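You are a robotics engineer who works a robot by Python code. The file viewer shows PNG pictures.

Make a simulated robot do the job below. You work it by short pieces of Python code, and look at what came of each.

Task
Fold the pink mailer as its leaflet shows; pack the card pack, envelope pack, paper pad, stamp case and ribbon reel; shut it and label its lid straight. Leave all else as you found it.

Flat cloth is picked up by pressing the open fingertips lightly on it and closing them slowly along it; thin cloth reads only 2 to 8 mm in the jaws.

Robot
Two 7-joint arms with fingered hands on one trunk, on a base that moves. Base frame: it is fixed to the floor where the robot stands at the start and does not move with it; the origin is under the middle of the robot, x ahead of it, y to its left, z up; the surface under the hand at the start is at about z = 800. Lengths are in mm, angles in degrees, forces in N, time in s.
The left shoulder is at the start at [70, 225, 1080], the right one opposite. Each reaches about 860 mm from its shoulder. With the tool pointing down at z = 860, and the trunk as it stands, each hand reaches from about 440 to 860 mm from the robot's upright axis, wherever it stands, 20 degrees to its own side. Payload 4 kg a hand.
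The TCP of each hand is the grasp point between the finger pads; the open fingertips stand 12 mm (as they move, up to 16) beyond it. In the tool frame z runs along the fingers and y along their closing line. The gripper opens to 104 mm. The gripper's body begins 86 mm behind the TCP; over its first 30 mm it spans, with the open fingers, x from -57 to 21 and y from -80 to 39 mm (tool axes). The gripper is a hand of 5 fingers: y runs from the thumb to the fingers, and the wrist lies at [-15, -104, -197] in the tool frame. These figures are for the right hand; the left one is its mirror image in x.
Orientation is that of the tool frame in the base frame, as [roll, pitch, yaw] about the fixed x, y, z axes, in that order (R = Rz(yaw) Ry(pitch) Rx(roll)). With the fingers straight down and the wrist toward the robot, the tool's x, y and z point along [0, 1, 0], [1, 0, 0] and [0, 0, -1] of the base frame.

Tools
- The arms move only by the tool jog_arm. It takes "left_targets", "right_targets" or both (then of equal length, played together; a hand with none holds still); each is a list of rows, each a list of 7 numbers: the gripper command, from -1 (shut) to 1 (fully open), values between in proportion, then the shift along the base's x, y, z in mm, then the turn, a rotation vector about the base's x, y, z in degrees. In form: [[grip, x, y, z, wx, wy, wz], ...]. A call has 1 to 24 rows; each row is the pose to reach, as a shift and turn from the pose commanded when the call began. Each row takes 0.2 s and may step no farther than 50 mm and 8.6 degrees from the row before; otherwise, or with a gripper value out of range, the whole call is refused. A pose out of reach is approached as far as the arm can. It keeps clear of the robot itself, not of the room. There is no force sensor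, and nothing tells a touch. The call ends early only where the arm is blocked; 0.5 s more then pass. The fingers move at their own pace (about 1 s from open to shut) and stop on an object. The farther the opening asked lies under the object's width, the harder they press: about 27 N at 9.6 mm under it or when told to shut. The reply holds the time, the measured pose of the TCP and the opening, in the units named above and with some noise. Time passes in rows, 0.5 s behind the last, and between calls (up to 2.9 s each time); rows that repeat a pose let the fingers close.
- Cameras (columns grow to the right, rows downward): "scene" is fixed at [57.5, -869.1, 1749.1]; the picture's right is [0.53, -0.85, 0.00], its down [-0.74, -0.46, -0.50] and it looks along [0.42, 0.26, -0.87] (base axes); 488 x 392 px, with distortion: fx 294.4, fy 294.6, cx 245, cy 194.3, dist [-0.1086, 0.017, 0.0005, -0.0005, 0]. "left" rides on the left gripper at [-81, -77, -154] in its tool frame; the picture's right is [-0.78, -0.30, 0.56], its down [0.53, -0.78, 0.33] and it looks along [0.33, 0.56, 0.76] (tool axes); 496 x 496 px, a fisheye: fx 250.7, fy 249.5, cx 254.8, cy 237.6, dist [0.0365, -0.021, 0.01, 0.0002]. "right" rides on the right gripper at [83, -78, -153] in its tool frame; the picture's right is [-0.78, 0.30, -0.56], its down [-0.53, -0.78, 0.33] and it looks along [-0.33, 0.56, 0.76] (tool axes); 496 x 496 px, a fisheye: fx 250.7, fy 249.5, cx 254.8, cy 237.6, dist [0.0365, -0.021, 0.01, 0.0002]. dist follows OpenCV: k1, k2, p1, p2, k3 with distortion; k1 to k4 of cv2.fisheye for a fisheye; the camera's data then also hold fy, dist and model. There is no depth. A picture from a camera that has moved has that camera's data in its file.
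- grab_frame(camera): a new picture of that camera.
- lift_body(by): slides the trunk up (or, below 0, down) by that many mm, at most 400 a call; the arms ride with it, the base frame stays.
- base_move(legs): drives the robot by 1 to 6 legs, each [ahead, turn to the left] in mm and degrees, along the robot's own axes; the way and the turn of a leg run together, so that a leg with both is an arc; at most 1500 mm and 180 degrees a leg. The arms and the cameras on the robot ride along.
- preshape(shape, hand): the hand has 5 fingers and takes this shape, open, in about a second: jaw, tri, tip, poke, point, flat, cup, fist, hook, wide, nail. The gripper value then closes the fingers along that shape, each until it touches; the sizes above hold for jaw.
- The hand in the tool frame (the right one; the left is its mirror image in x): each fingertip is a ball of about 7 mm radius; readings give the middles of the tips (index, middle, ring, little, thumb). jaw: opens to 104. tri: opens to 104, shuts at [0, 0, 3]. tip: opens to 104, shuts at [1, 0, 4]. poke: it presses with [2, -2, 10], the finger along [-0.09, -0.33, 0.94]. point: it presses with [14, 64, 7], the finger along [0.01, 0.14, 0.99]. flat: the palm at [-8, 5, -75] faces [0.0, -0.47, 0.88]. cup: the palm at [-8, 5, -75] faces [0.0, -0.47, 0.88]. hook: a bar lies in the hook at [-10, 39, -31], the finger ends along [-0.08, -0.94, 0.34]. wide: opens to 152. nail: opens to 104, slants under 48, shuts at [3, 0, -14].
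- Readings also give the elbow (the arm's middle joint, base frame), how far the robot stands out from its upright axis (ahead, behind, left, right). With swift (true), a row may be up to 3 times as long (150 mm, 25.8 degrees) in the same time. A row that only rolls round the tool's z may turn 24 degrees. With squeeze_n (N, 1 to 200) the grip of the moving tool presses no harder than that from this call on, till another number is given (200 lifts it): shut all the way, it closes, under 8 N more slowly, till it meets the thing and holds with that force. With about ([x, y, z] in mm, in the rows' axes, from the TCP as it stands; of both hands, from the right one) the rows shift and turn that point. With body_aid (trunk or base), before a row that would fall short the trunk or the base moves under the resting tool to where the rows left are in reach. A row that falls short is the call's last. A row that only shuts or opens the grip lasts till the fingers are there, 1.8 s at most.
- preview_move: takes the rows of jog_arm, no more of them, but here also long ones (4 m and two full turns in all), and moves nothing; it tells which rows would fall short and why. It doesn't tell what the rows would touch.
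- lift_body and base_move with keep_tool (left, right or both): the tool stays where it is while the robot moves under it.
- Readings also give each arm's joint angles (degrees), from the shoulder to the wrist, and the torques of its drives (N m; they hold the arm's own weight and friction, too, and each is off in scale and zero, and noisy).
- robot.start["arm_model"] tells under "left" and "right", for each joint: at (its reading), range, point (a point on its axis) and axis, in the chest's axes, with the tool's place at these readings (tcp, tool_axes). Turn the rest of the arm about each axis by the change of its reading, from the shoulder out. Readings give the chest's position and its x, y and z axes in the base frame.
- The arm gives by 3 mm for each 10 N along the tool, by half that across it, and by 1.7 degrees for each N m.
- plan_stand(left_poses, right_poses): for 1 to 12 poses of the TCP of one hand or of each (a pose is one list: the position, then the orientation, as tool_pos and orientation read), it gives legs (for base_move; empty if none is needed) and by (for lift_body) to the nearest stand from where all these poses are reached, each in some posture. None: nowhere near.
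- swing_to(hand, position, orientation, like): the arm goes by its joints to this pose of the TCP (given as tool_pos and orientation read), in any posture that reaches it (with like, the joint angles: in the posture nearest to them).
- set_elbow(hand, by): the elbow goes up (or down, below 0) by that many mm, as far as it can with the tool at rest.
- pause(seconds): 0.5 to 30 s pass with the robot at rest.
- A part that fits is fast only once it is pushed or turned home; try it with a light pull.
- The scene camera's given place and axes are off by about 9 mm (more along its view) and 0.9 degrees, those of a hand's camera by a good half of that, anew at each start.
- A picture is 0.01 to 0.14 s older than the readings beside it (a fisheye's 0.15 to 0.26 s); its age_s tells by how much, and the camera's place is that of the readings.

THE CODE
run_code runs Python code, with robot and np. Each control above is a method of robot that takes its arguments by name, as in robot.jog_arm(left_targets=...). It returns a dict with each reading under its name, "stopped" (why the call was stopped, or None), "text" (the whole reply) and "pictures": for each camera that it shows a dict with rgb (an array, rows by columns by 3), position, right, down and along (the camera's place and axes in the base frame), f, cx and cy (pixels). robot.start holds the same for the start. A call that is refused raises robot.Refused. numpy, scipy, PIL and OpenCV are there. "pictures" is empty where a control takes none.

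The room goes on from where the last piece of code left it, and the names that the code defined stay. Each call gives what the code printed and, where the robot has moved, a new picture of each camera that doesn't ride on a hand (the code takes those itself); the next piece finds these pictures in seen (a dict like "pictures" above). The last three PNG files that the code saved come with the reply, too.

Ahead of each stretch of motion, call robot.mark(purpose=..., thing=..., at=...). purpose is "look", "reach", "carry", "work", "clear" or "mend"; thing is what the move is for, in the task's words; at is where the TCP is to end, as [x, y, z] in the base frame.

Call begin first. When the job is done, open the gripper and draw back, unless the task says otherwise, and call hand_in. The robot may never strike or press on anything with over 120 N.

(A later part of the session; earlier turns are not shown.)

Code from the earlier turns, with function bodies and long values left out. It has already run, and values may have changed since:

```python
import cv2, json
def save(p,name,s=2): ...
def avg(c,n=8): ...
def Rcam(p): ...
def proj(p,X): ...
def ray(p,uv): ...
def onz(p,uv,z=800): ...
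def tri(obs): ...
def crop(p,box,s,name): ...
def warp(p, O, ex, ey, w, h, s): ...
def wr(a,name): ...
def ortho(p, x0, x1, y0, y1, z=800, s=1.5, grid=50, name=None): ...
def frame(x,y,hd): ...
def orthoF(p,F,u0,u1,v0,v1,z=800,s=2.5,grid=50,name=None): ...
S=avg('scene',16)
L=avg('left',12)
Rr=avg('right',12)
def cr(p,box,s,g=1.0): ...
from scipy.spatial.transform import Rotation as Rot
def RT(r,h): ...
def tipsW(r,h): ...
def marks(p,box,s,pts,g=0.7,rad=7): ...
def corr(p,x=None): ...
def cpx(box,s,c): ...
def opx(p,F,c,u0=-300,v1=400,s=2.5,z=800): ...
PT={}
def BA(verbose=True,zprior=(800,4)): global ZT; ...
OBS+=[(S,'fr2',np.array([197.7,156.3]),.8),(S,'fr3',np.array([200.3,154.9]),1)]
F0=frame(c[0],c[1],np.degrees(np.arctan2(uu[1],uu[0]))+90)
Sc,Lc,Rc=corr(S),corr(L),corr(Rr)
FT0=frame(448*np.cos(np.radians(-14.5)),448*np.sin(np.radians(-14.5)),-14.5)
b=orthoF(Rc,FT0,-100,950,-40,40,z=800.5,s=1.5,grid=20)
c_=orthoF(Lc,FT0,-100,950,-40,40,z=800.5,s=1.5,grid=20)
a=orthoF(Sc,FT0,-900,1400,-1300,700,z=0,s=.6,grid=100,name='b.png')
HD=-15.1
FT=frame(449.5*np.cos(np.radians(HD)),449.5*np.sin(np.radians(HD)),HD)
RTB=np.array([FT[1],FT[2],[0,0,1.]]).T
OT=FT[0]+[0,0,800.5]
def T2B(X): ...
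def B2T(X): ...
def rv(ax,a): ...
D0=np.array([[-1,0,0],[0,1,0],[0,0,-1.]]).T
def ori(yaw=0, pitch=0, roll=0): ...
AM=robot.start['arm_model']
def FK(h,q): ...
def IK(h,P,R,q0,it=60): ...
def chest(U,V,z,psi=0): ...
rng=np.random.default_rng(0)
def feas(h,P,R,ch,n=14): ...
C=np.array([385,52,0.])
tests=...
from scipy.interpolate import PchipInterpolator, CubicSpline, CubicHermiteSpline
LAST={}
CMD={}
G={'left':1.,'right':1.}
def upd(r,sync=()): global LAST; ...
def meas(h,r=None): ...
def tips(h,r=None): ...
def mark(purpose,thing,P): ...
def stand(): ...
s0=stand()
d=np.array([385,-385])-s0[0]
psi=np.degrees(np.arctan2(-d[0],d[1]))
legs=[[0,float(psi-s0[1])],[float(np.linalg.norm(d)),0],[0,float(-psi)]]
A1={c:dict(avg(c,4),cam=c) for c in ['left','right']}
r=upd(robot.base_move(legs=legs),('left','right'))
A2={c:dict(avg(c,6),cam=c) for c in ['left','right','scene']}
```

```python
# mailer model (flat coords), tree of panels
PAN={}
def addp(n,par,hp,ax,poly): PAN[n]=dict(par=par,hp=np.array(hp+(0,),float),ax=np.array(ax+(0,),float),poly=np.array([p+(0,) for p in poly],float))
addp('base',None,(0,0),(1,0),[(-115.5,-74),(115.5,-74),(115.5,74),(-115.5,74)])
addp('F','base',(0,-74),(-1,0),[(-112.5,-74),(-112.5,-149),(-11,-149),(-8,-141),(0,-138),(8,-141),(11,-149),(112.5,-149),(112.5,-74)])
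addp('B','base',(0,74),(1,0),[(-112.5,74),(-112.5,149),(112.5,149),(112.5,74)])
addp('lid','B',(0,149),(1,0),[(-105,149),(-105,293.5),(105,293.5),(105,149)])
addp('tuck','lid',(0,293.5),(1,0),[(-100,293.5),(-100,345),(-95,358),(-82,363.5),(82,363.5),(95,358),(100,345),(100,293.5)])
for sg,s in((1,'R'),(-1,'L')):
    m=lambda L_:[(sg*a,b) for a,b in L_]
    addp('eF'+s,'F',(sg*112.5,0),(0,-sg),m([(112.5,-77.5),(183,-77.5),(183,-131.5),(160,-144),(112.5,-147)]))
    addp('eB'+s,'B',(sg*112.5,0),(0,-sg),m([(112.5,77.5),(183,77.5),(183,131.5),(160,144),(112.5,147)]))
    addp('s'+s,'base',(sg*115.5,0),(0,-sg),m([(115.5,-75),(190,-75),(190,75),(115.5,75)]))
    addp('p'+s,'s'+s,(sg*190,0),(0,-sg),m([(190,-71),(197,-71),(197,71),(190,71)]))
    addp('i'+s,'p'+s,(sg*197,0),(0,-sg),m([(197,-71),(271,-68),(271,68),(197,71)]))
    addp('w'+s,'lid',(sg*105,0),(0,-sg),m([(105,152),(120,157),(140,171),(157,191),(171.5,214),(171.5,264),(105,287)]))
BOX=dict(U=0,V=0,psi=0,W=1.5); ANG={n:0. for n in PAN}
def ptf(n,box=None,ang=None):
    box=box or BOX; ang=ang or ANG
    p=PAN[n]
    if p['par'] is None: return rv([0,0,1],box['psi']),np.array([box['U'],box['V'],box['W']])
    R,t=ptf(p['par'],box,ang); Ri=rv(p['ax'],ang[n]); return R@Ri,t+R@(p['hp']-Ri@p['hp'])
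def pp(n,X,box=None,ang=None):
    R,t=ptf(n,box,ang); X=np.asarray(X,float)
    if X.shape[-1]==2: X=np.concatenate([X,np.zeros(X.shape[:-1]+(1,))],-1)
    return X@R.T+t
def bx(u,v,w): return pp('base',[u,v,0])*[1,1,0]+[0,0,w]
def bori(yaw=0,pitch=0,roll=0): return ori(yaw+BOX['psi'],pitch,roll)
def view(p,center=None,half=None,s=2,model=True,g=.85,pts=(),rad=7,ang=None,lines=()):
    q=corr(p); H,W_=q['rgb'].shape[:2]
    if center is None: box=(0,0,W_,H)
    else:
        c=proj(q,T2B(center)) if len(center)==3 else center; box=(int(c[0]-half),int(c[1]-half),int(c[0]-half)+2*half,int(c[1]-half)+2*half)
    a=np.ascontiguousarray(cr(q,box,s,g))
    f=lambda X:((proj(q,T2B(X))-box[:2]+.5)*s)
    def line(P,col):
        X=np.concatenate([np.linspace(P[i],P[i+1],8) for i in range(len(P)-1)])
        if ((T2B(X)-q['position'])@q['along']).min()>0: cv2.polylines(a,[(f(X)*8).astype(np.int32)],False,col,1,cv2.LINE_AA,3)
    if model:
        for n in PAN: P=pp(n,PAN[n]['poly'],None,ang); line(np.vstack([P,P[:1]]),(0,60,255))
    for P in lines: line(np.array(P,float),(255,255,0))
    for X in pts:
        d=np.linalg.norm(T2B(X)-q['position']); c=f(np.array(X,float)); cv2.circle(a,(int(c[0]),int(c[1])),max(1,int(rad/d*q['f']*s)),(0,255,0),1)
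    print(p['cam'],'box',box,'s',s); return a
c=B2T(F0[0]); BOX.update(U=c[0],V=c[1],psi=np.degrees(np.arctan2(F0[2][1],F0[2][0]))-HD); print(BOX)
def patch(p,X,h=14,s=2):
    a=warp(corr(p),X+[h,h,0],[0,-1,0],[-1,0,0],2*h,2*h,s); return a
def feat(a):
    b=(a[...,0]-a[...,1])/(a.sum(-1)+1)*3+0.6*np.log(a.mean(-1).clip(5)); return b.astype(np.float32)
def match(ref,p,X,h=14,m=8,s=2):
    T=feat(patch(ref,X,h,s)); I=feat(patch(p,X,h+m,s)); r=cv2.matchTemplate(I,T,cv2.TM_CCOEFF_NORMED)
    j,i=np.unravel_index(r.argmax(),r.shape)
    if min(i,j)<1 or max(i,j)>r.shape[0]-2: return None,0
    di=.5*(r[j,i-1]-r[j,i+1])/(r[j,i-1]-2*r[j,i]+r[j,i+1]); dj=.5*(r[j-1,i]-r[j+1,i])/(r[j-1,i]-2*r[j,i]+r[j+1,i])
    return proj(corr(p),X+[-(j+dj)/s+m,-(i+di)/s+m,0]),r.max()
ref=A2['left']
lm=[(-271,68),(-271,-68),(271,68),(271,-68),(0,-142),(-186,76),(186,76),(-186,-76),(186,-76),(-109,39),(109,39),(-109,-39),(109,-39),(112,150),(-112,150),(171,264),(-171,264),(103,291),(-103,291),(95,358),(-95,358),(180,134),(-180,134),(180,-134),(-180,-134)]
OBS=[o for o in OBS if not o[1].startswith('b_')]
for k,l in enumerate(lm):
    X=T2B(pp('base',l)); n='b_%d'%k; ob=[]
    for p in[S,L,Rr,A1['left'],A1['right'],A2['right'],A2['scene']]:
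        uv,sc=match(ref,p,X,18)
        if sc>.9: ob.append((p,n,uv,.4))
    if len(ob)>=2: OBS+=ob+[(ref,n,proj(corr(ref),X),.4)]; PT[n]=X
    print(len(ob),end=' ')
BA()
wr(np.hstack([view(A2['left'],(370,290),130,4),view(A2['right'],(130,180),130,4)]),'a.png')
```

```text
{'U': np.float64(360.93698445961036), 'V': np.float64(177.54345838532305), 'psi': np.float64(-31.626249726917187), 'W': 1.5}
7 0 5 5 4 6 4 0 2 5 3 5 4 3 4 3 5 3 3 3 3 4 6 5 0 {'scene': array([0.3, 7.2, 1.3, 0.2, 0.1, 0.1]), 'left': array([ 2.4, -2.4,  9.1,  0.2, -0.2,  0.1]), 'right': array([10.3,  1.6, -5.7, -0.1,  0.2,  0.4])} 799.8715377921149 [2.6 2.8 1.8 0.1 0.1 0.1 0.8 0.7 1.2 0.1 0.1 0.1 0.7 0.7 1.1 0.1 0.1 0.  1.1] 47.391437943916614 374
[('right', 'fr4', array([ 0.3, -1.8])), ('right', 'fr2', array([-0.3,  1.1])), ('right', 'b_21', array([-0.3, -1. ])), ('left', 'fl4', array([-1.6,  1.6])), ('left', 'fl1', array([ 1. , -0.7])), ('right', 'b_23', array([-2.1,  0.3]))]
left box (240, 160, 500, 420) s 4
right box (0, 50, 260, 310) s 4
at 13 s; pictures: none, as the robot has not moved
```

View /workdir/runs/start0/a.png

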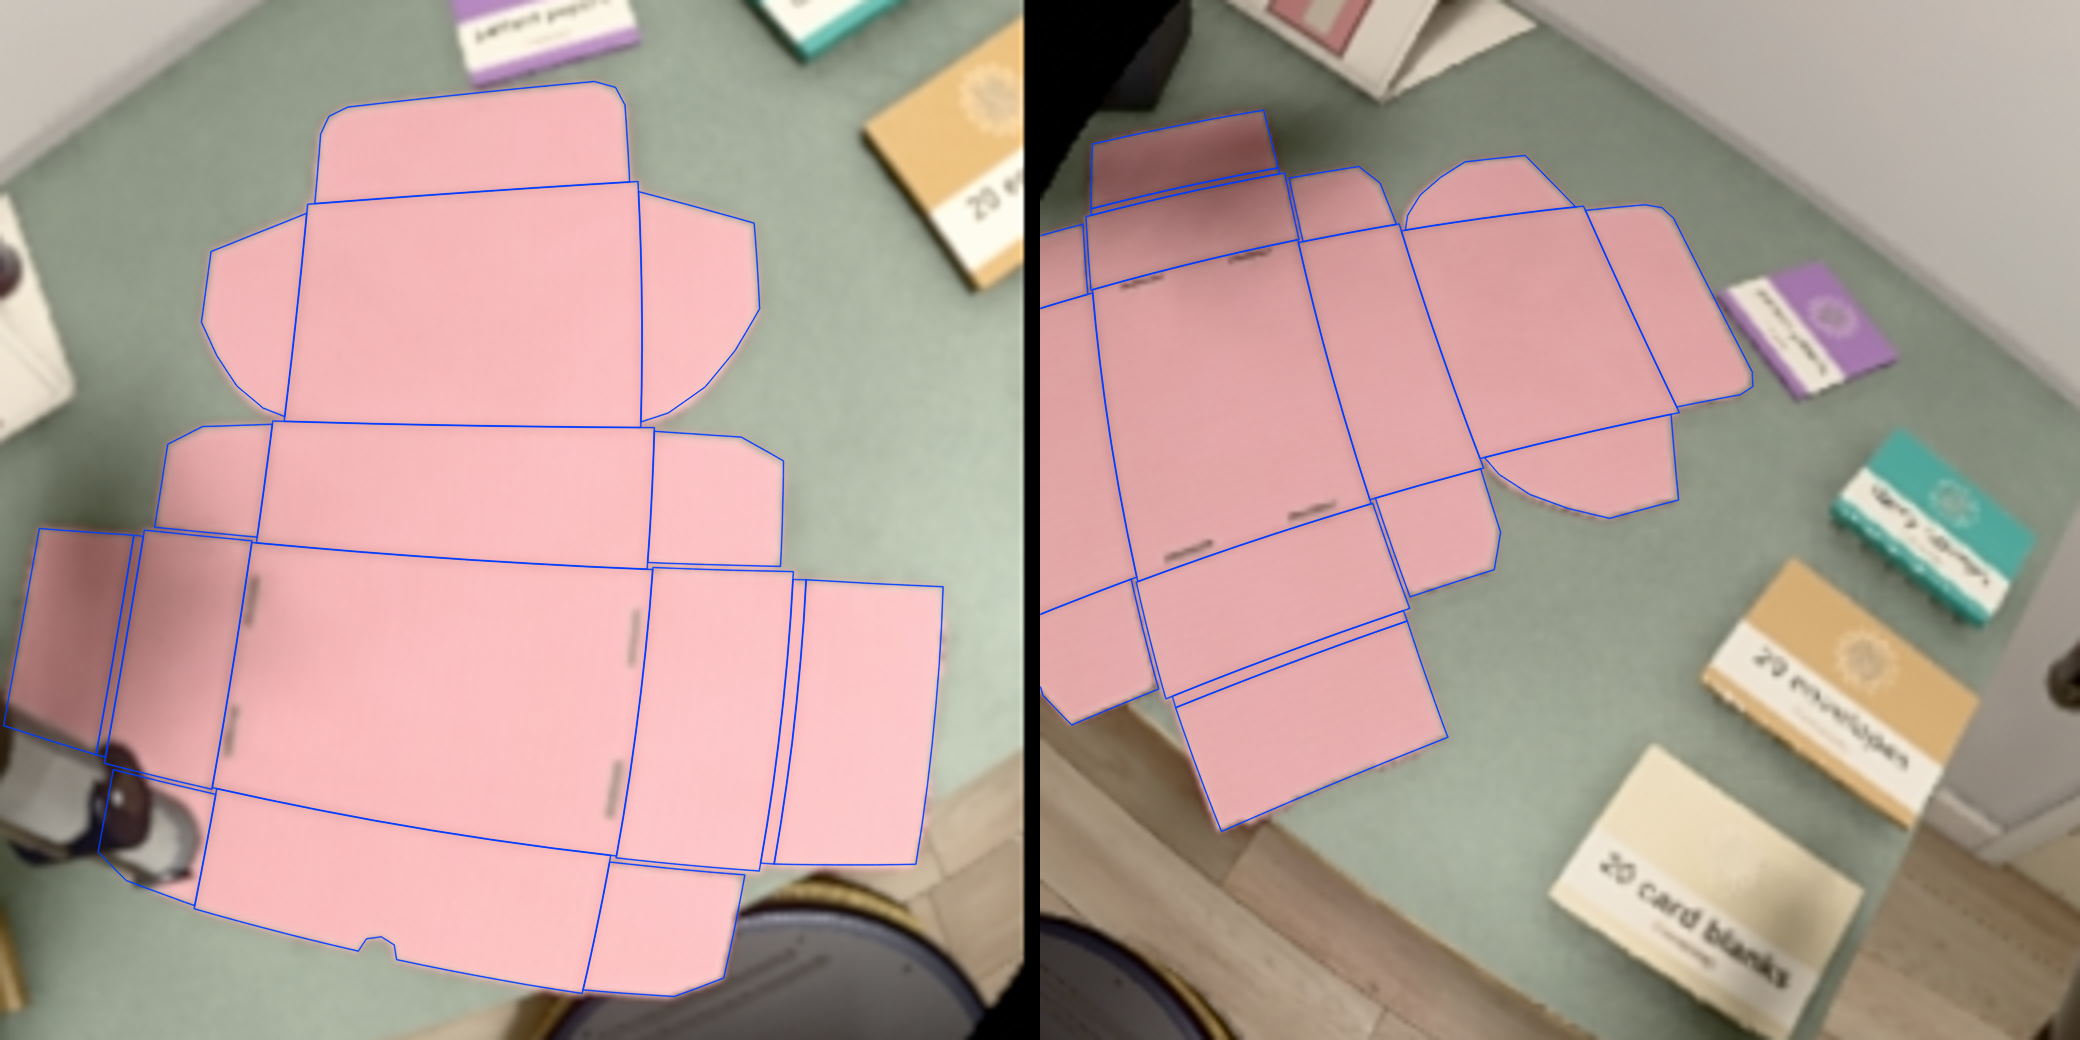

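```python
OT=FT[0]+[0,0,800.0]
upd(LAST,('left','right'))
def rows_for(h,keys,ns):
    P0,R0=CMD[h]; Ps=[P0]+[np.array(k[0],float) for k in keys]; Rs=[R0]+[k[1] for k in keys]
    gs=[G[h]]
    for k in keys: gs.append(k[2] if len(k)>2 and k[2] is not None else gs[-1])
    t=np.r_[0,np.cumsum(ns)].astype(float); tt=np.arange(1,t[-1]+1)
    Y=np.c_[np.array(Ps),np.array([Rot.from_matrix(R@R0.T).as_rotvec() for R in Rs])]
    d=PchipInterpolator(t,Y).derivative()(t); d[0]=.55*(Y[1]-Y[0])/(t[1]-t[0]); d[-1]=.35*(Y[-1]-Y[-2])/(t[-1]-t[-2])
    Yi=CubicHermiteSpline(t,Y,d)(tt); g=np.interp(tt,t,gs)
    return [(y[:3],Rot.from_rotvec(y[3:]).as_matrix()@R0,float(gg)) for y,gg in zip(Yi,g)]
def steps(h,poses):
    P,R=CMD[h]; o=[]
    for p,r_,g in poses:
        o.append(max(np.linalg.norm(p-P)/49.5,np.degrees(Rot.from_matrix(r_@R.T).magnitude())/8.5)); P,R=p,r_
    return np.array(o)
def plan(ns=None,**K):
    m=len(next(iter(K.values()))); ns=[1]*m if ns is None else list(ns)
    for it in range(300):
        pl={h:rows_for(h,k,ns) for h,k in K.items()}
        s=np.max([steps(h,p) for h,p in pl.items()],0)
        if s.max()<=1: return pl
        ns[int(np.searchsorted(np.cumsum(ns),s.argmax()+1))]+=1
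def torows(h,poses):
    P0,R0=CMD[h]
    return [[float(np.clip(g,-1,1))]+[float(x) for x in RTB@(p-P0)]+[float(x) for x in RTB@np.degrees(Rot.from_matrix(R@R0.T).as_rotvec())] for p,R,g in poses]
def prev(pl):
    n=len(next(iter(pl.values()))); idx=np.unique(np.linspace(0,n-1,min(n,24)).round().astype(int))
    r=robot.preview_move(**{h+'_targets':torows(h,[p[i] for i in idx]) for h,p in pl.items()}); print(n,'rows:',r['text']); return r
def rep(hs=('left','right')):
    for h in hs:
        P,R=meas(h); e=np.degrees(Rot.from_matrix(R@CMD[h][1].T).as_rotvec())
        print(h,'P',P.round(1),'err',(P-CMD[h][0]).round(1),e.round(1),'gap',LAST[h+'_finger_gap'],'q',np.round(LAST[h+'_joint angles']),'tq',LAST[h+'_joint torques'],'elb',B2T(LAST[h+'_elbow']).round())
def run(pl,quiet=False,**kw):
    n=len(next(iter(pl.values()))); nc=int(np.ceil(n/24)); cuts=np.linspace(0,n,nc+1).round().astype(int)
    for a,b in zip(cuts[:-1],cuts[1:]):
        r=upd(robot.jog_arm(**{h+'_targets':torows(h,p[a:b]) for h,p in pl.items()},**kw))
        bad=r.get('stopped') or 'short' in r['text']
        for h,p in pl.items(): CMD[h]=(p[b-1][0],p[b-1][1]); G[h]=p[b-1][2]
        if bad: print(r['text']); rep(); raise RuntimeError('stopped')
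    if not quiet: rep()
    return r
def go(ns=None,kw={},**K): return run(plan(ns,**K),**kw)
JO=np.array([[6,59,3],[-11,59,4],[-28,60,0],[-43,57,-19],[0,-59,2.]]); JS=np.array([[6,7,4],[-11,7,4],[-27,8,0],[-42,10,-12],[0,-8,3.]])
def mir(h,X): return np.array(X,float)*([-1,1,1] if h=='left' else [1,1,1])
def jaw(h,g): return mir(h,JS+(JO-JS)*(g+1)/2)
def low(h,R,T): return (T@R.T)[:,2].min()-7
def touch(h,XY,R,w,T=None):
    T=jaw(h,-1) if T is None else T; return np.array([XY[0],XY[1],w-low(h,R,T)])
def snap(n=3,cams=('scene','left','right')):
    global PIC
    PIC={c:dict(avg(c,n),cam=c) for c in cams}; PIC['r']=LAST; return PIC
uL=(-50,5);uR=(225,45)
RL0=bori(-55,15,10); RR0=ori(10,0,0)
PL0=touch('left',pp('base',uL),RL0,0.3); PR0=touch('right',pp('base',uR),RR0,0.3); print(PL0,PR0,CMD)
pl=plan([8,4],left=[(PL0+[0,0,35],RL0,-1),(PL0,RL0,-1)],right=[(PR0+[0,0,35],RR0,-1),(PR0,RR0,-1)])
r=prev(pl); print(r.keys())
```

```text
[321.  208.   12.2] [576.1  97.9  11.3] {'left': (array([400.3, 196. , 406.4]), array([[-1., -0.,  0.],
       [-0.,  1.,  0.],
       [-0.,  0., -1.]])), 'right': (array([808.1,   2.7, 387. ]), array([[-1., -0.,  0.],
       [-0.,  1., -0.],
       [ 0., -0., -1.]]))}
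19 rows: right hand would fall short: row 13, 14, 15, 16, 17, 18, 19 (row 13: joint 1, 2 at its end (1 is at the shoulder); short by 4.0 mm and 0.0 degrees; another posture of the arm reaches the last pose; with body_aid the robot looks for a place from which the rows are in reach)
left fingertips at the last pose, as now bent (base frame): [[534.0, -535.0, 823.0], [551.0, -539.0, 826.0], [566.0, -542.0, 833.0], [579.0, -536.0, 852.0], [563.0, -425.0, 795.0]]
right fingertips at the last pose, as now bent (base frame): [[437.0, -697.0, 809.0], [436.0, -714.0, 808.0], [435.0, -731.0, 812.0], [431.0, -746.0, 831.0], [320.0, -693.0, 810.0]]
dict_keys(['stopped', 'text', 'right hand would fall short', 'left fingertips at the last pose, as now bent (base frame)', 'right fingertips at the last pose, as now bent (base frame)', 'pictures'])
at 13 s; pictures: scene
```

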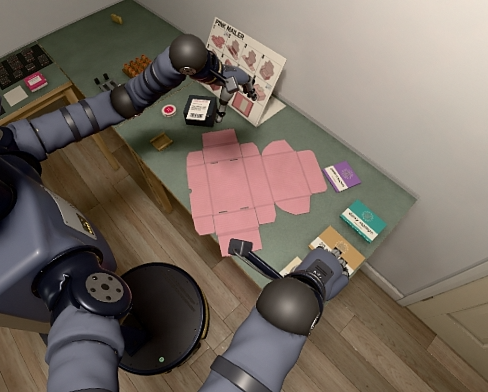

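```python
def chnow():
    return B2T(LAST['chest position']),RTB.T@np.array(LAST['chest axes']).T
def ikT(h,P,R,q0=None):
    o,Rc_=chnow(); q0=LAST[h+'_joint angles'] if q0 is None else q0
    q,e=IK(h,(np.array(P)-o)@Rc_,Rc_.T@R,q0,100); return q,e,o+Rc_@FK(h,q)[2][3]
def fkT(h,q):
    o,Rc_=chnow(); p,R,pts,_=FK(h,q); return o+Rc_@p,Rc_@R,o+pts@Rc_.T
Pa=PR0+[10,-10,85]
q,e,el=ikT('right',Pa,RR0,[30,30,-60,100,45,-50,40]); print(q,e,el)
q0=np.array(LAST['right_joint angles'])
for s in np.linspace(0,1,7): p,R,pts=fkT('right',q0+(q-q0)*s); print(p,pts[3],pts[5])
def swing(h,P,R,like=None):
    kw={} if like is None else dict(like=[float(x) for x in like])
    r=upd(robot.swing_to(hand=h,position=[float(x) for x in T2B(P)],orientation=[float(x) for x in Rot.from_matrix(RTB@R).as_euler('xyz',degrees=True)],**kw))
    CMD[h]=(np.array(P,float),R); rep(); return r
```

```text
[ 31.2  56.4 -52.8 123.9  29.2 -68.7  52.2] 0.0938898644425487 [ 871.4 -193.5  287.8]
[807.3   2.8 386.8] [ 879.5 -405.5  612. ] [ 824.6 -101.1  584.1]
[804.3  17.9 323.8] [ 912.4 -367.5  564.6] [824.  -72.1 527.7]
[787.9  34.  262.5] [ 932.  -328.3  511.3] [808.3 -46.4 470.2]
[757.4  50.2 205.7] [ 937.6 -289.6  454.6] [778.1 -26.  415. ]
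[712.9  65.4 156.9] [ 929.  -253.2  396.7] [734.9 -12.9 365.2]
[655.2  78.5 119.3] [ 906.6 -220.7  340.3] [680.8  -8.1 323.9]
[586.1  87.8  96.3] [ 871.4 -193.5  287.8] [619.1 -12.4 293.5]
at 13 s; pictures: none, as the robot has not moved
```

```python
q,e,el=ikT('right',Pa,RR0,[10,25,-20,115,20,-65,30]); print(q,e,el)
mark('reach','pink mailer',PR0)
swing('right',Pa,RR0,q)
pl=plan([9,4],left=[(PL0+[0,0,30],RL0,-1),(PL0,RL0,-1)],right=[(PR0+[0,0,25],RR0,-1),(PR0,RR0,-1)])
r=prev(pl)
if 'short' not in r['text']:
    run(pl); print(tips('left'),tips('right'),LAST['left_fingertips'])
    snap()
    wr(np.hstack([view(PIC['left'],s=2,pts=tips('right')),view(PIC['right'],s=2,pts=tips('left'))]),'a.png')
```

```text
[  8.9  35.  -20.3 123.9  22.8 -81.   26.4] 0.10991401409221585 [ 790.1 -246.1  181.1]
left P [400.1 196.2 406.2] err [-0.2  0.3 -0.2] [0. 0. 0.] gap 103.3 q [  78.   -1.  -45.   86.   30. -115.   51.] tq [16.48, -2.1, 3.93, 4.06, -0.71, 0.67, -0.34] elb [173.  10. 398.]
right P [586.5  88.   96.6] err [0.4 0.1 0.3] [0. 0. 0.] gap 103.7 q [  9.  35. -21. 124.  23. -81.  26.] tq [7.85, 5.09, 3.44, 5.21, -0.46, 0.54, 0.03] elb [ 790. -249.  183.]
19 rows: every row is in reach
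left fingertips at the last pose, as now bent (base frame): [[534.0, -535.0, 823.0], [551.0, -539.0, 826.0], [566.0, -542.0, 833.0], [579.0, -536.0, 852.0], [563.0, -425.0, 795.0]]
right fingertips at the last pose, as now bent (base frame): [[437.0, -698.0, 808.0], [436.0, -715.0, 807.0], [435.0, -732.0, 811.0], [431.0, -747.0, 830.0], [320.0, -694.0, 809.0]]
left P [320.4 205.9  14.5] err [-0.6 -2.1  2.3] [ 0.4 -0.  -0.2] gap 0.0 q [ 44.  22. -53.  62.  96. -53. -82.] tq [13.0, 0.85, 3.74, 5.35, -0.01, 0.63, -0.42] elb [ 41. -97. 234.]
right P [577.3  98.6  15.6] err [1.2 0.8 4.3] [ 0.4 -0.   0.1] gap 0.0 q [  5.  32. -25. 112.  16. -67.  25.] tq [4.8, 4.08, 1.38, 4.29, 0.2, 0.03, -0.03] elb [ 772. -265.  164.]
[[322.9 200.4  10.8]
 [322.4 216.2  14.5]
 [321.3 232.4  20.4]
 [319.1 245.9  34.7]
 [324.7 207.1  16.9]] [[569.6 101.   11.1]
 [586.2 103.5  11.6]
 [603.2 106.9  15.8]
 [618.2 110.5  27.7]
 [577.2  99.8  15.6]] [[-6.3, 1.1, 3.0], [9.9, 2.4, 2.5], [26.9, 3.8, -0.3], [42.8, 6.0, -11.8], [1.2, 4.8, -1.0]]
left box (0, 0, 496, 496) s 2
right box (0, 0, 496, 496) s 2
at 21 s; pictures: scene, a.png
```

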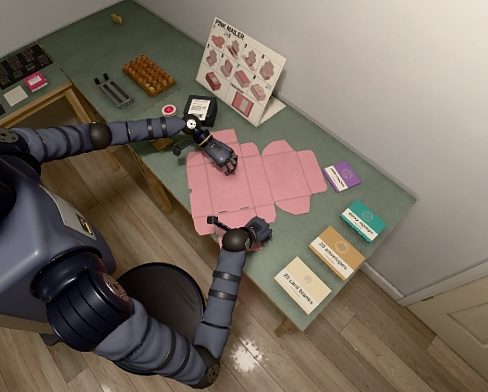

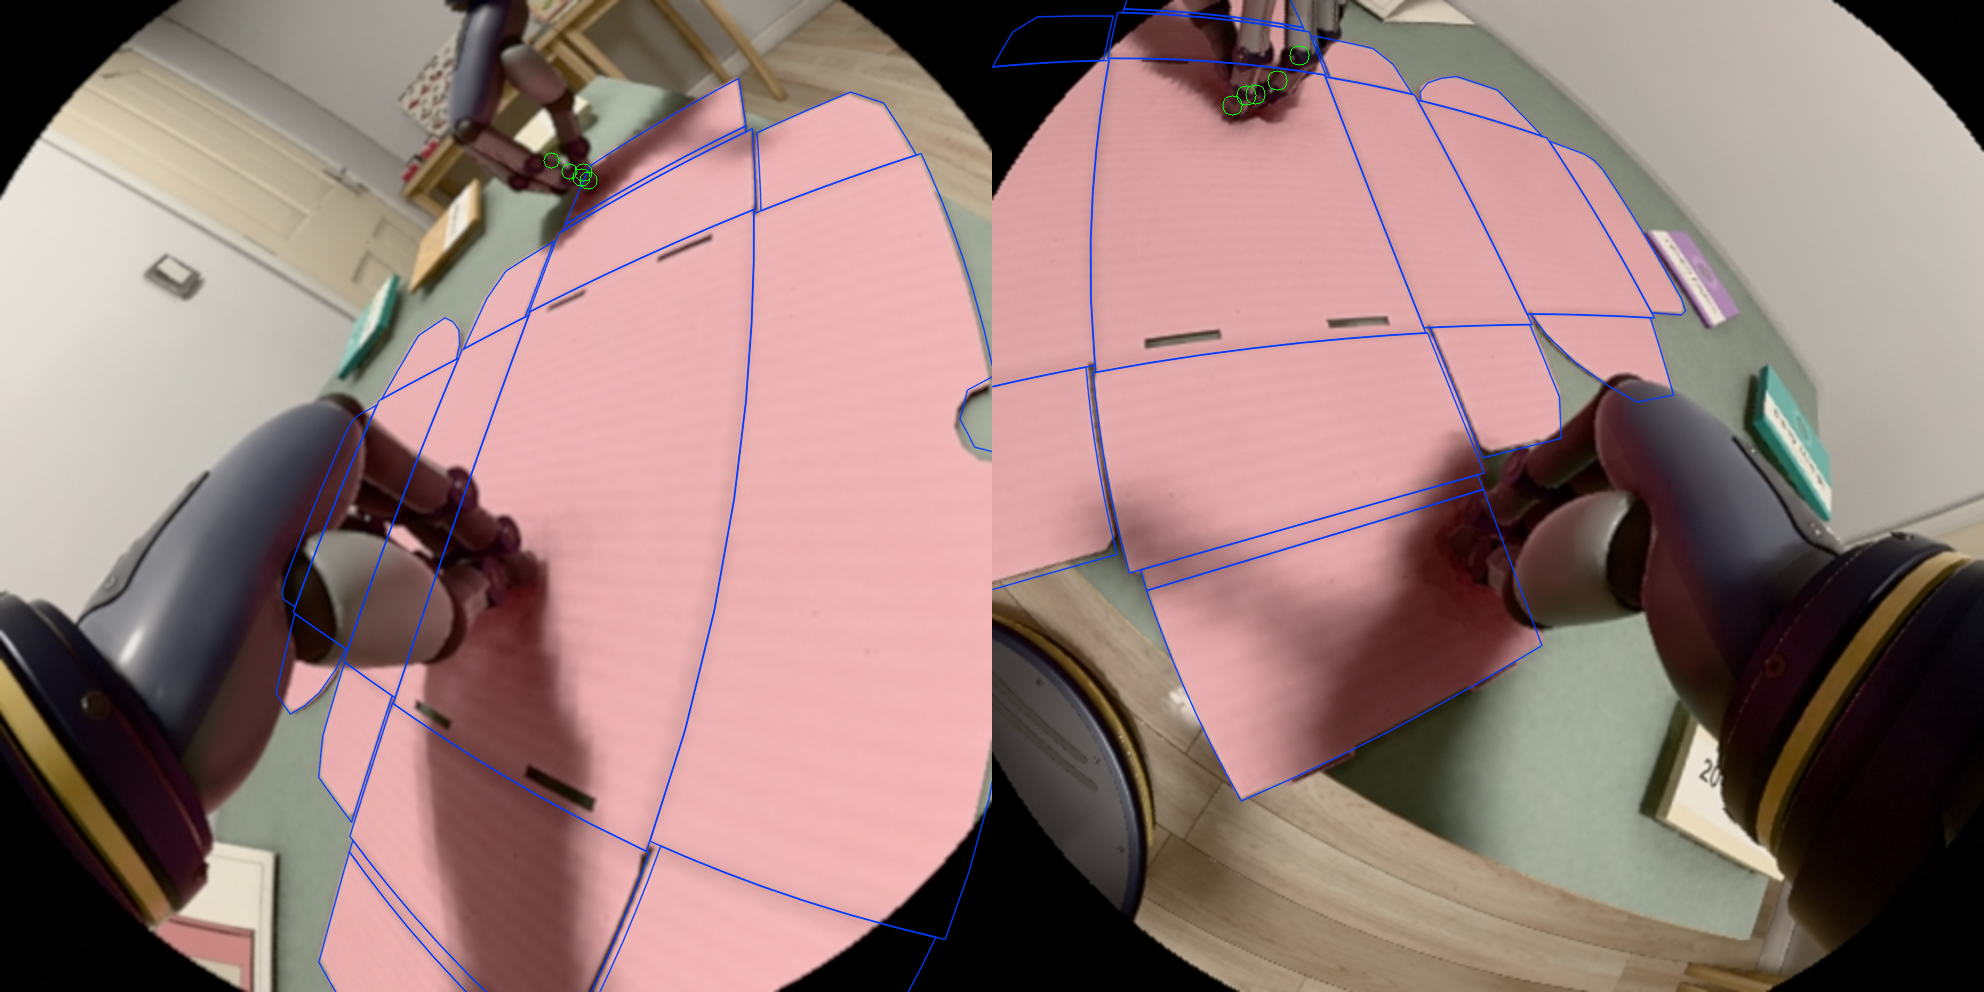

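```python
snap(8)
wr(np.hstack([view(PIC['left'],(265,55),55,9,model=False,g=.6,pts=tips('right')),view(PIC['right'],(140,40),55,9,model=False,g=.6,pts=tips('left'))]),'a.png')
wr(np.hstack([view(PIC['left'],(460,205),40,12,model=False),view(PIC['right'],(80,180),40,12,model=False)]),'b.png')
```

```text
left box (210, 0, 320, 110) s 9
right box (85, -15, 195, 95) s 9
left box (420, 165, 500, 245) s 12
right box (40, 140, 120, 220) s 12
at 21 s; pictures: a.png, b.png
```

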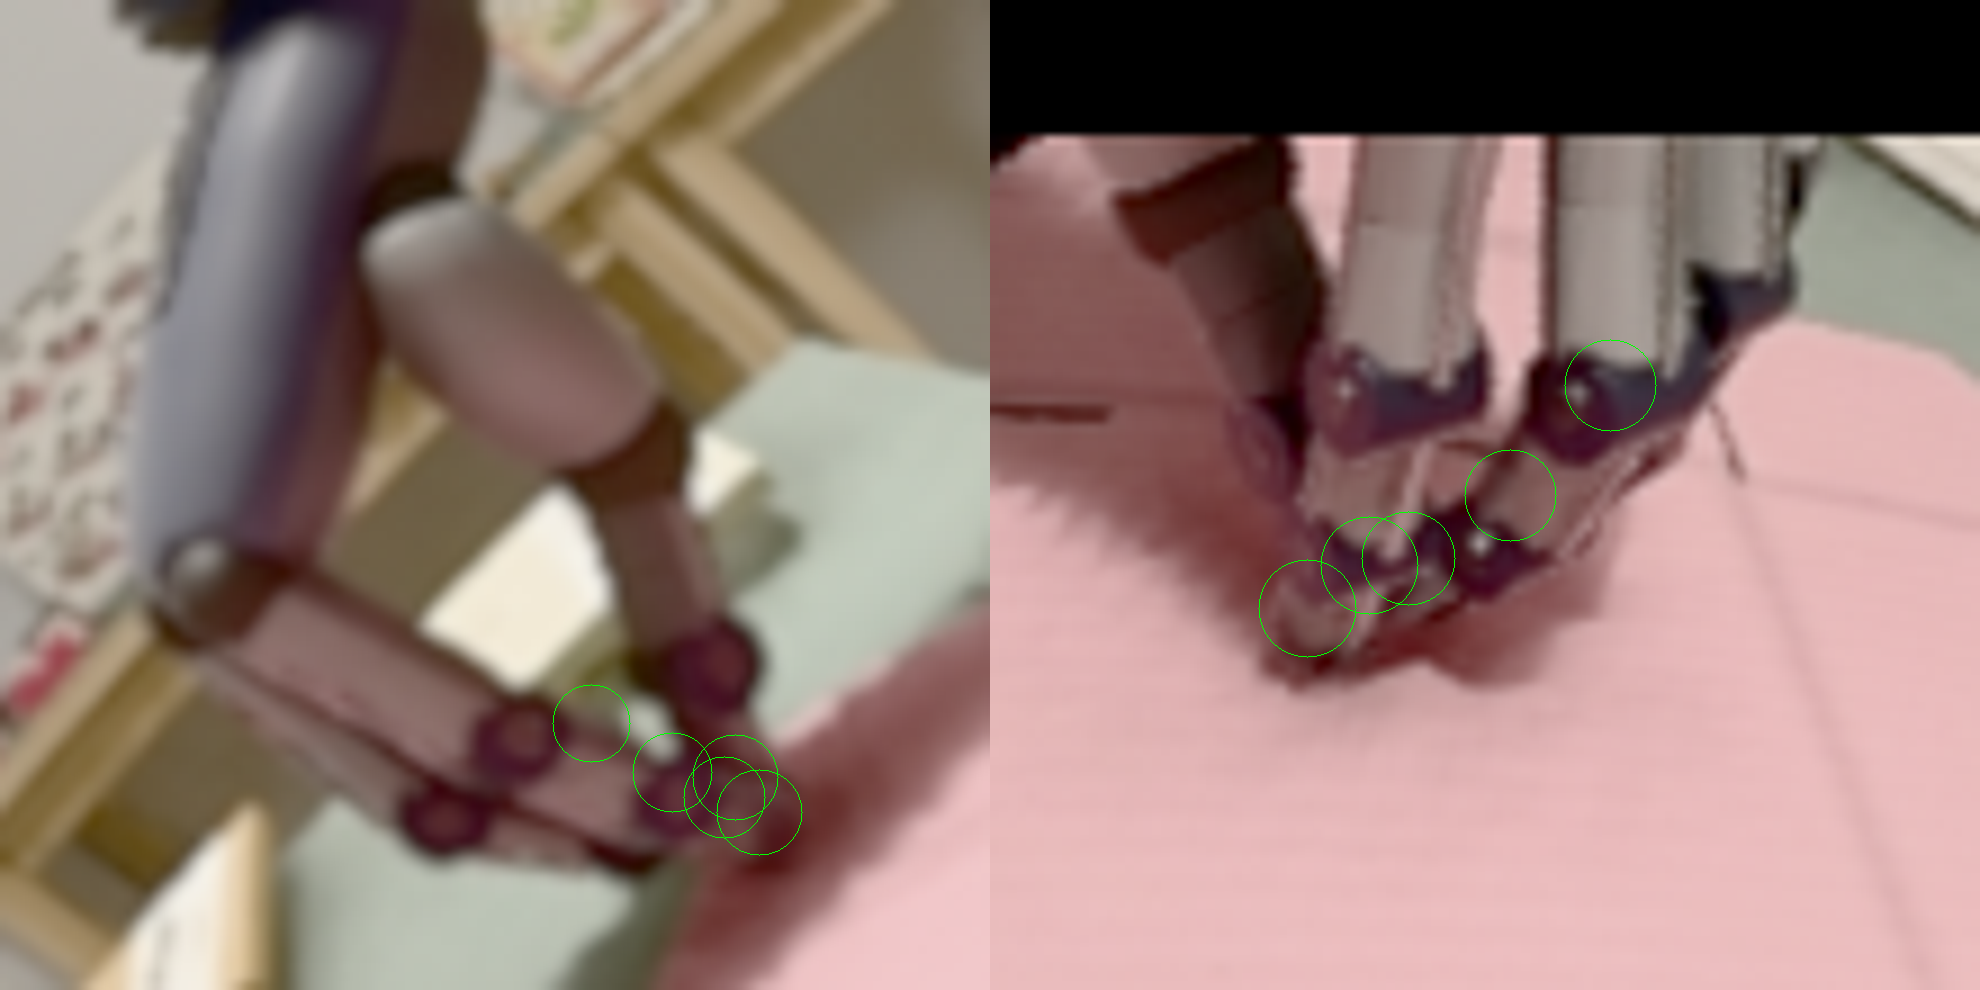

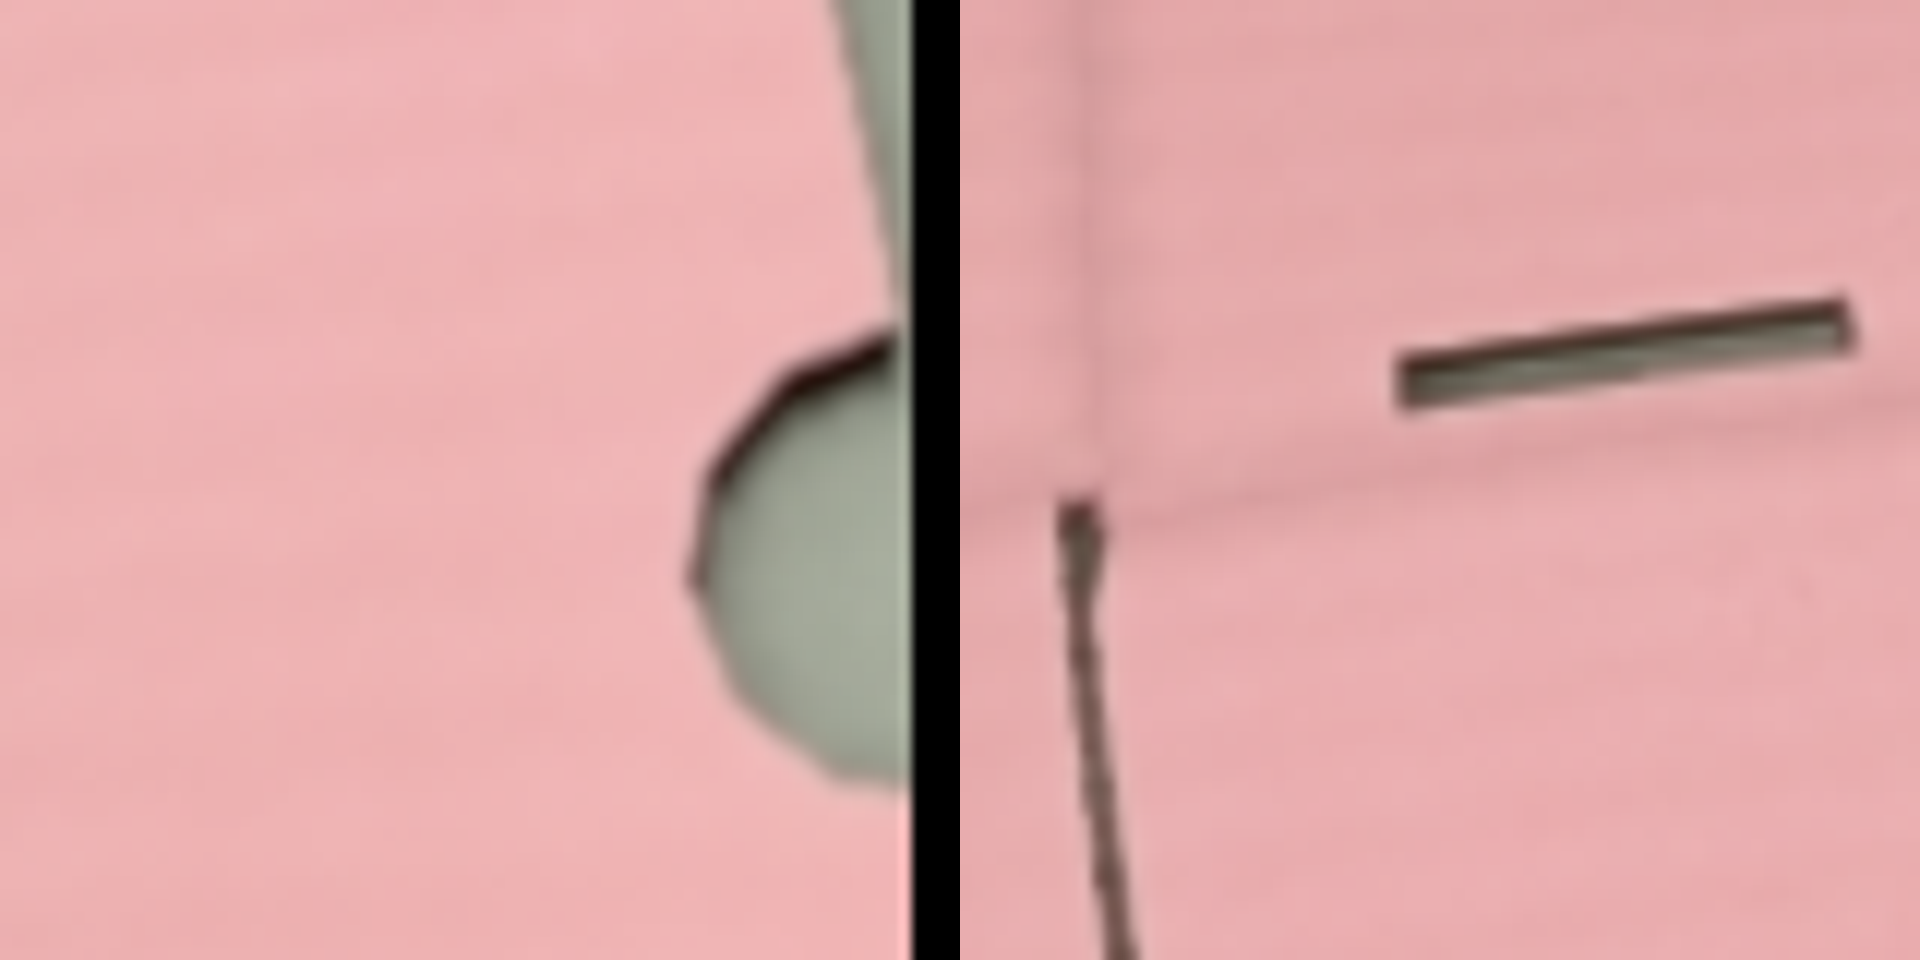

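```python
B0=dict(BOX); tgt=dict(U=385,V=52,psi=0,W=1.5)
dpsi=tgt['psi']-B0['psi']; Rz=rv([0,0,1],dpsi)[:2,:2]
piv=np.r_[np.linalg.solve(np.eye(2)-Rz,np.array([tgt['U'],tgt['V']])-Rz@[B0['U'],B0['V']]),0]; print(piv)
S0={h:(CMD[h][0].copy(),CMD[h][1].copy()) for h in CMD}
def slidekey(h,s,dw):
    Rz=rv([0,0,1],dpsi*s); return (piv+Rz@(S0[h][0]-piv)+[0,0,dw],Rz@S0[h][1],-1)
mark('work','pink mailer',slidekey('left',1,0)[0])
go([2,2],left=[slidekey('left',s,0) for s in(.15,.33)],right=[slidekey('right',s,2) for s in(.15,.33)])
def setslide(s):
    c=piv+rv([0,0,1],dpsi*s)@(np.array([B0['U'],B0['V'],0])-piv); BOX.update(U=c[0],V=c[1],psi=B0['psi']+dpsi*s)
setslide(.33); snap()
wr(np.hstack([view(PIC['left'],s=2),view(PIC['right'],s=2)]),'a.png')
```

```text
[594.6 157.3   0. ]
left P [316.3 158.   15. ] err [-0.   0.4  2.8] [ 0.4 -0.3  0.2] gap 0.0 q [ 36.  33. -57.  84.  82. -39. -57.] tq [8.91, 2.49, 3.26, 5.63, 0.05, 0.05, -0.29] elb [ -10. -142.  225.]
right P [588.4  95.4  15.3] err [ 1.2 -0.1  2. ] [ 0.  -0.1 -0.2] gap 0.0 q [  6.  37. -25. 111.  27. -62.  15.] tq [6.62, 6.82, 3.96, 4.34, -0.4, 0.17, -0.06] elb [ 801. -260.  188.]
left box (0, 0, 496, 496) s 2
right box (0, 0, 496, 496) s 2
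at 22 s; pictures: scene, a.png
```

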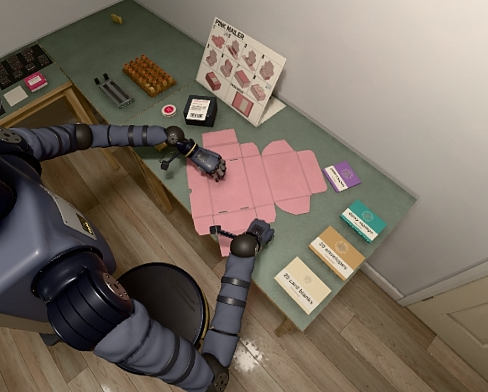

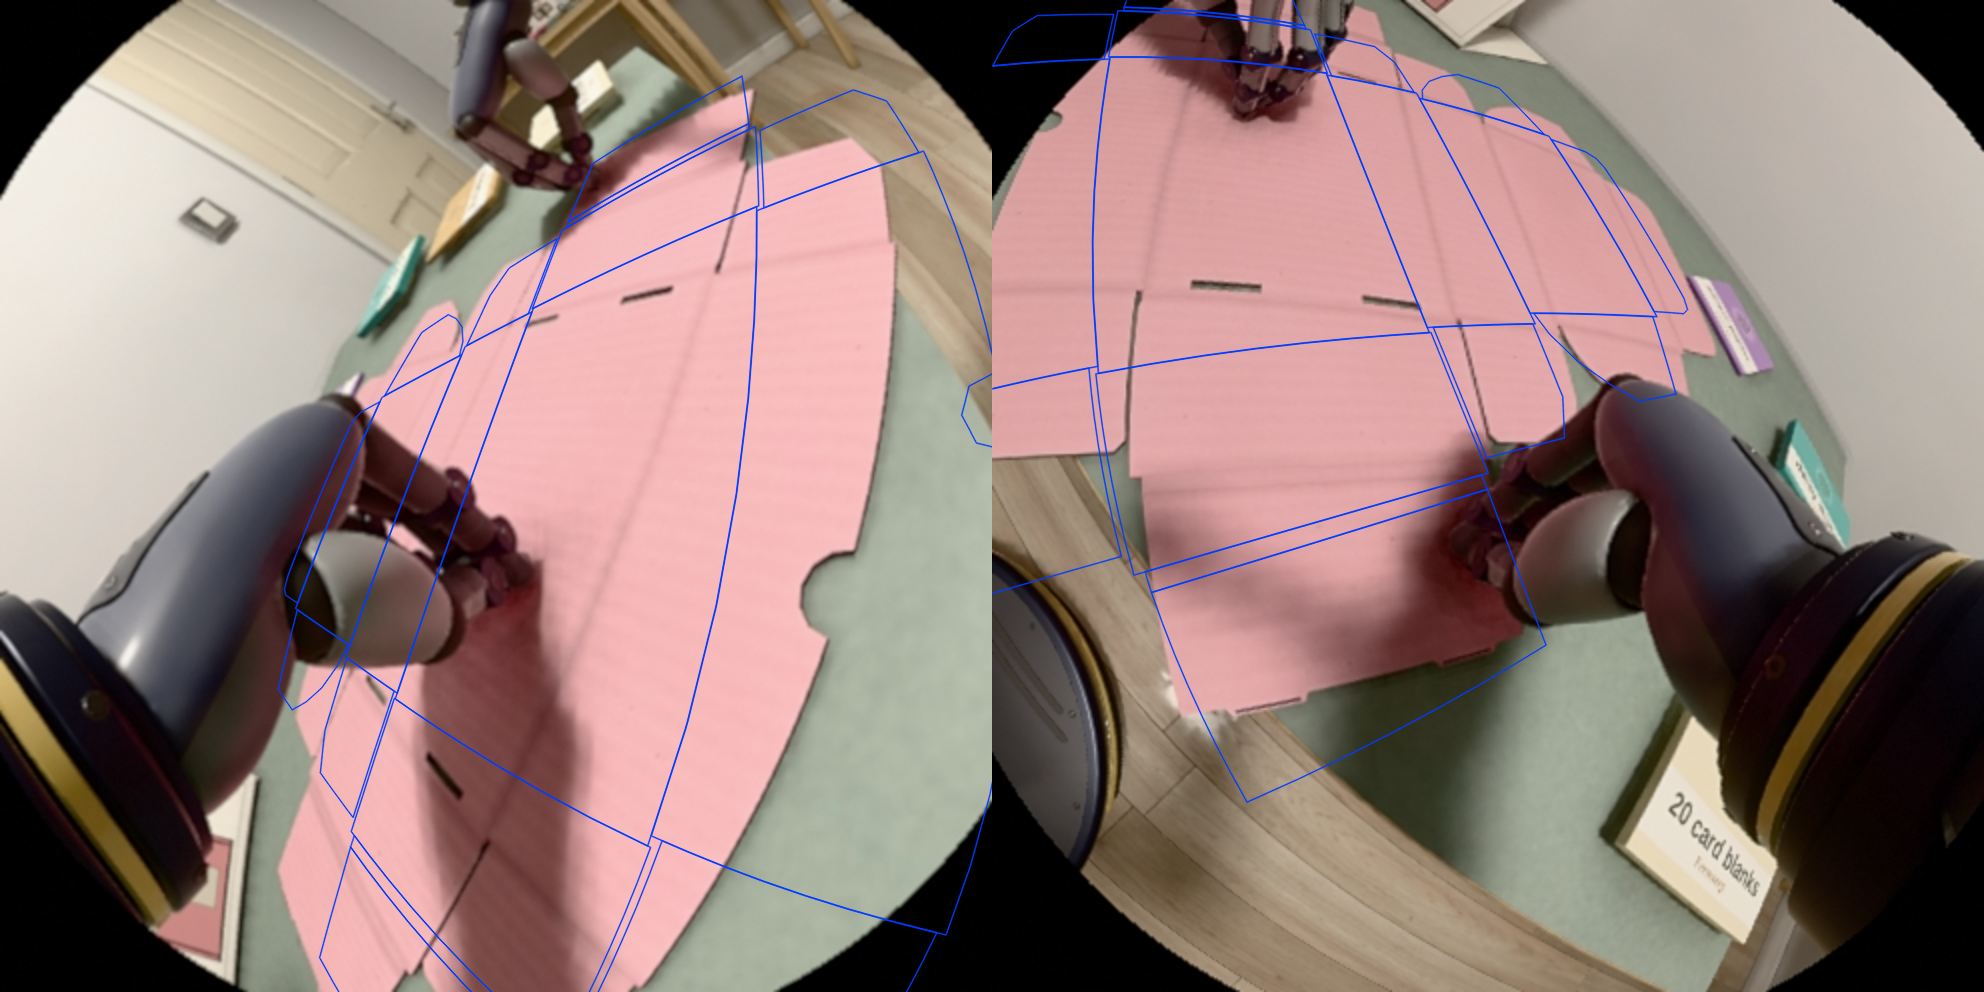

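```python
setslide(0)
mark('mend','pink mailer',CMD['left'][0]+[-60,0,25])
go([3],left=[(CMD['left'][0]+[-60,5,25],bori(-45,0,0),-1)])
def pre(h,shape):
    r=upd(robot.preshape(shape=shape,hand=h)); G[h]=1.; print(r[h+'_fingertips'],r[h+'_finger_gap']); return r
pre('left','flat'); FLAT=np.array(LAST['left_fingertips']); print(tips('left'))
snap()
wr(np.hstack([view(PIC['left'],s=2,model=False),view(PIC['right'],s=2,pts=tips('left'))]),'a.png')
```

```text
left P [255.3 162.7  37.8] err [-1.   0.   0.6] [0.1 0.2 0.2] gap 0.0 q [ 48.  34. -60.  79.  83. -60. -49.] tq [13.6, 1.79, 5.05, 5.55, 0.28, 0.6, -0.32] elb [ -13. -108.  263.]
right P [588.5  95.4  15.3] err [ 1.3 -0.1  2. ] [ 0.1 -0.2 -0.2] gap 0.0 q [  6.  38. -25. 111.  27. -62.  15.] tq [7.11, 5.67, 3.63, 4.16, -0.39, 0.29, -0.07] elb [ 801. -260.  188.]
[[-12.9, 91.8, -18.9], [10.7, 102.3, -16.2], [31.8, 90.4, -16.1], [57.8, 67.6, -29.5], [-44.0, 53.4, -45.6]] 95.9
[[348.1 172.1  56.2]
 [352.8 197.5  53.5]
 [336.2 215.2  53.5]
 [308.  235.1  67.1]
 [318.3 132.8  83. ]]
left box (0, 0, 496, 496) s 2
right box (0, 0, 496, 496) s 2
at 24 s; pictures: scene, a.png
```

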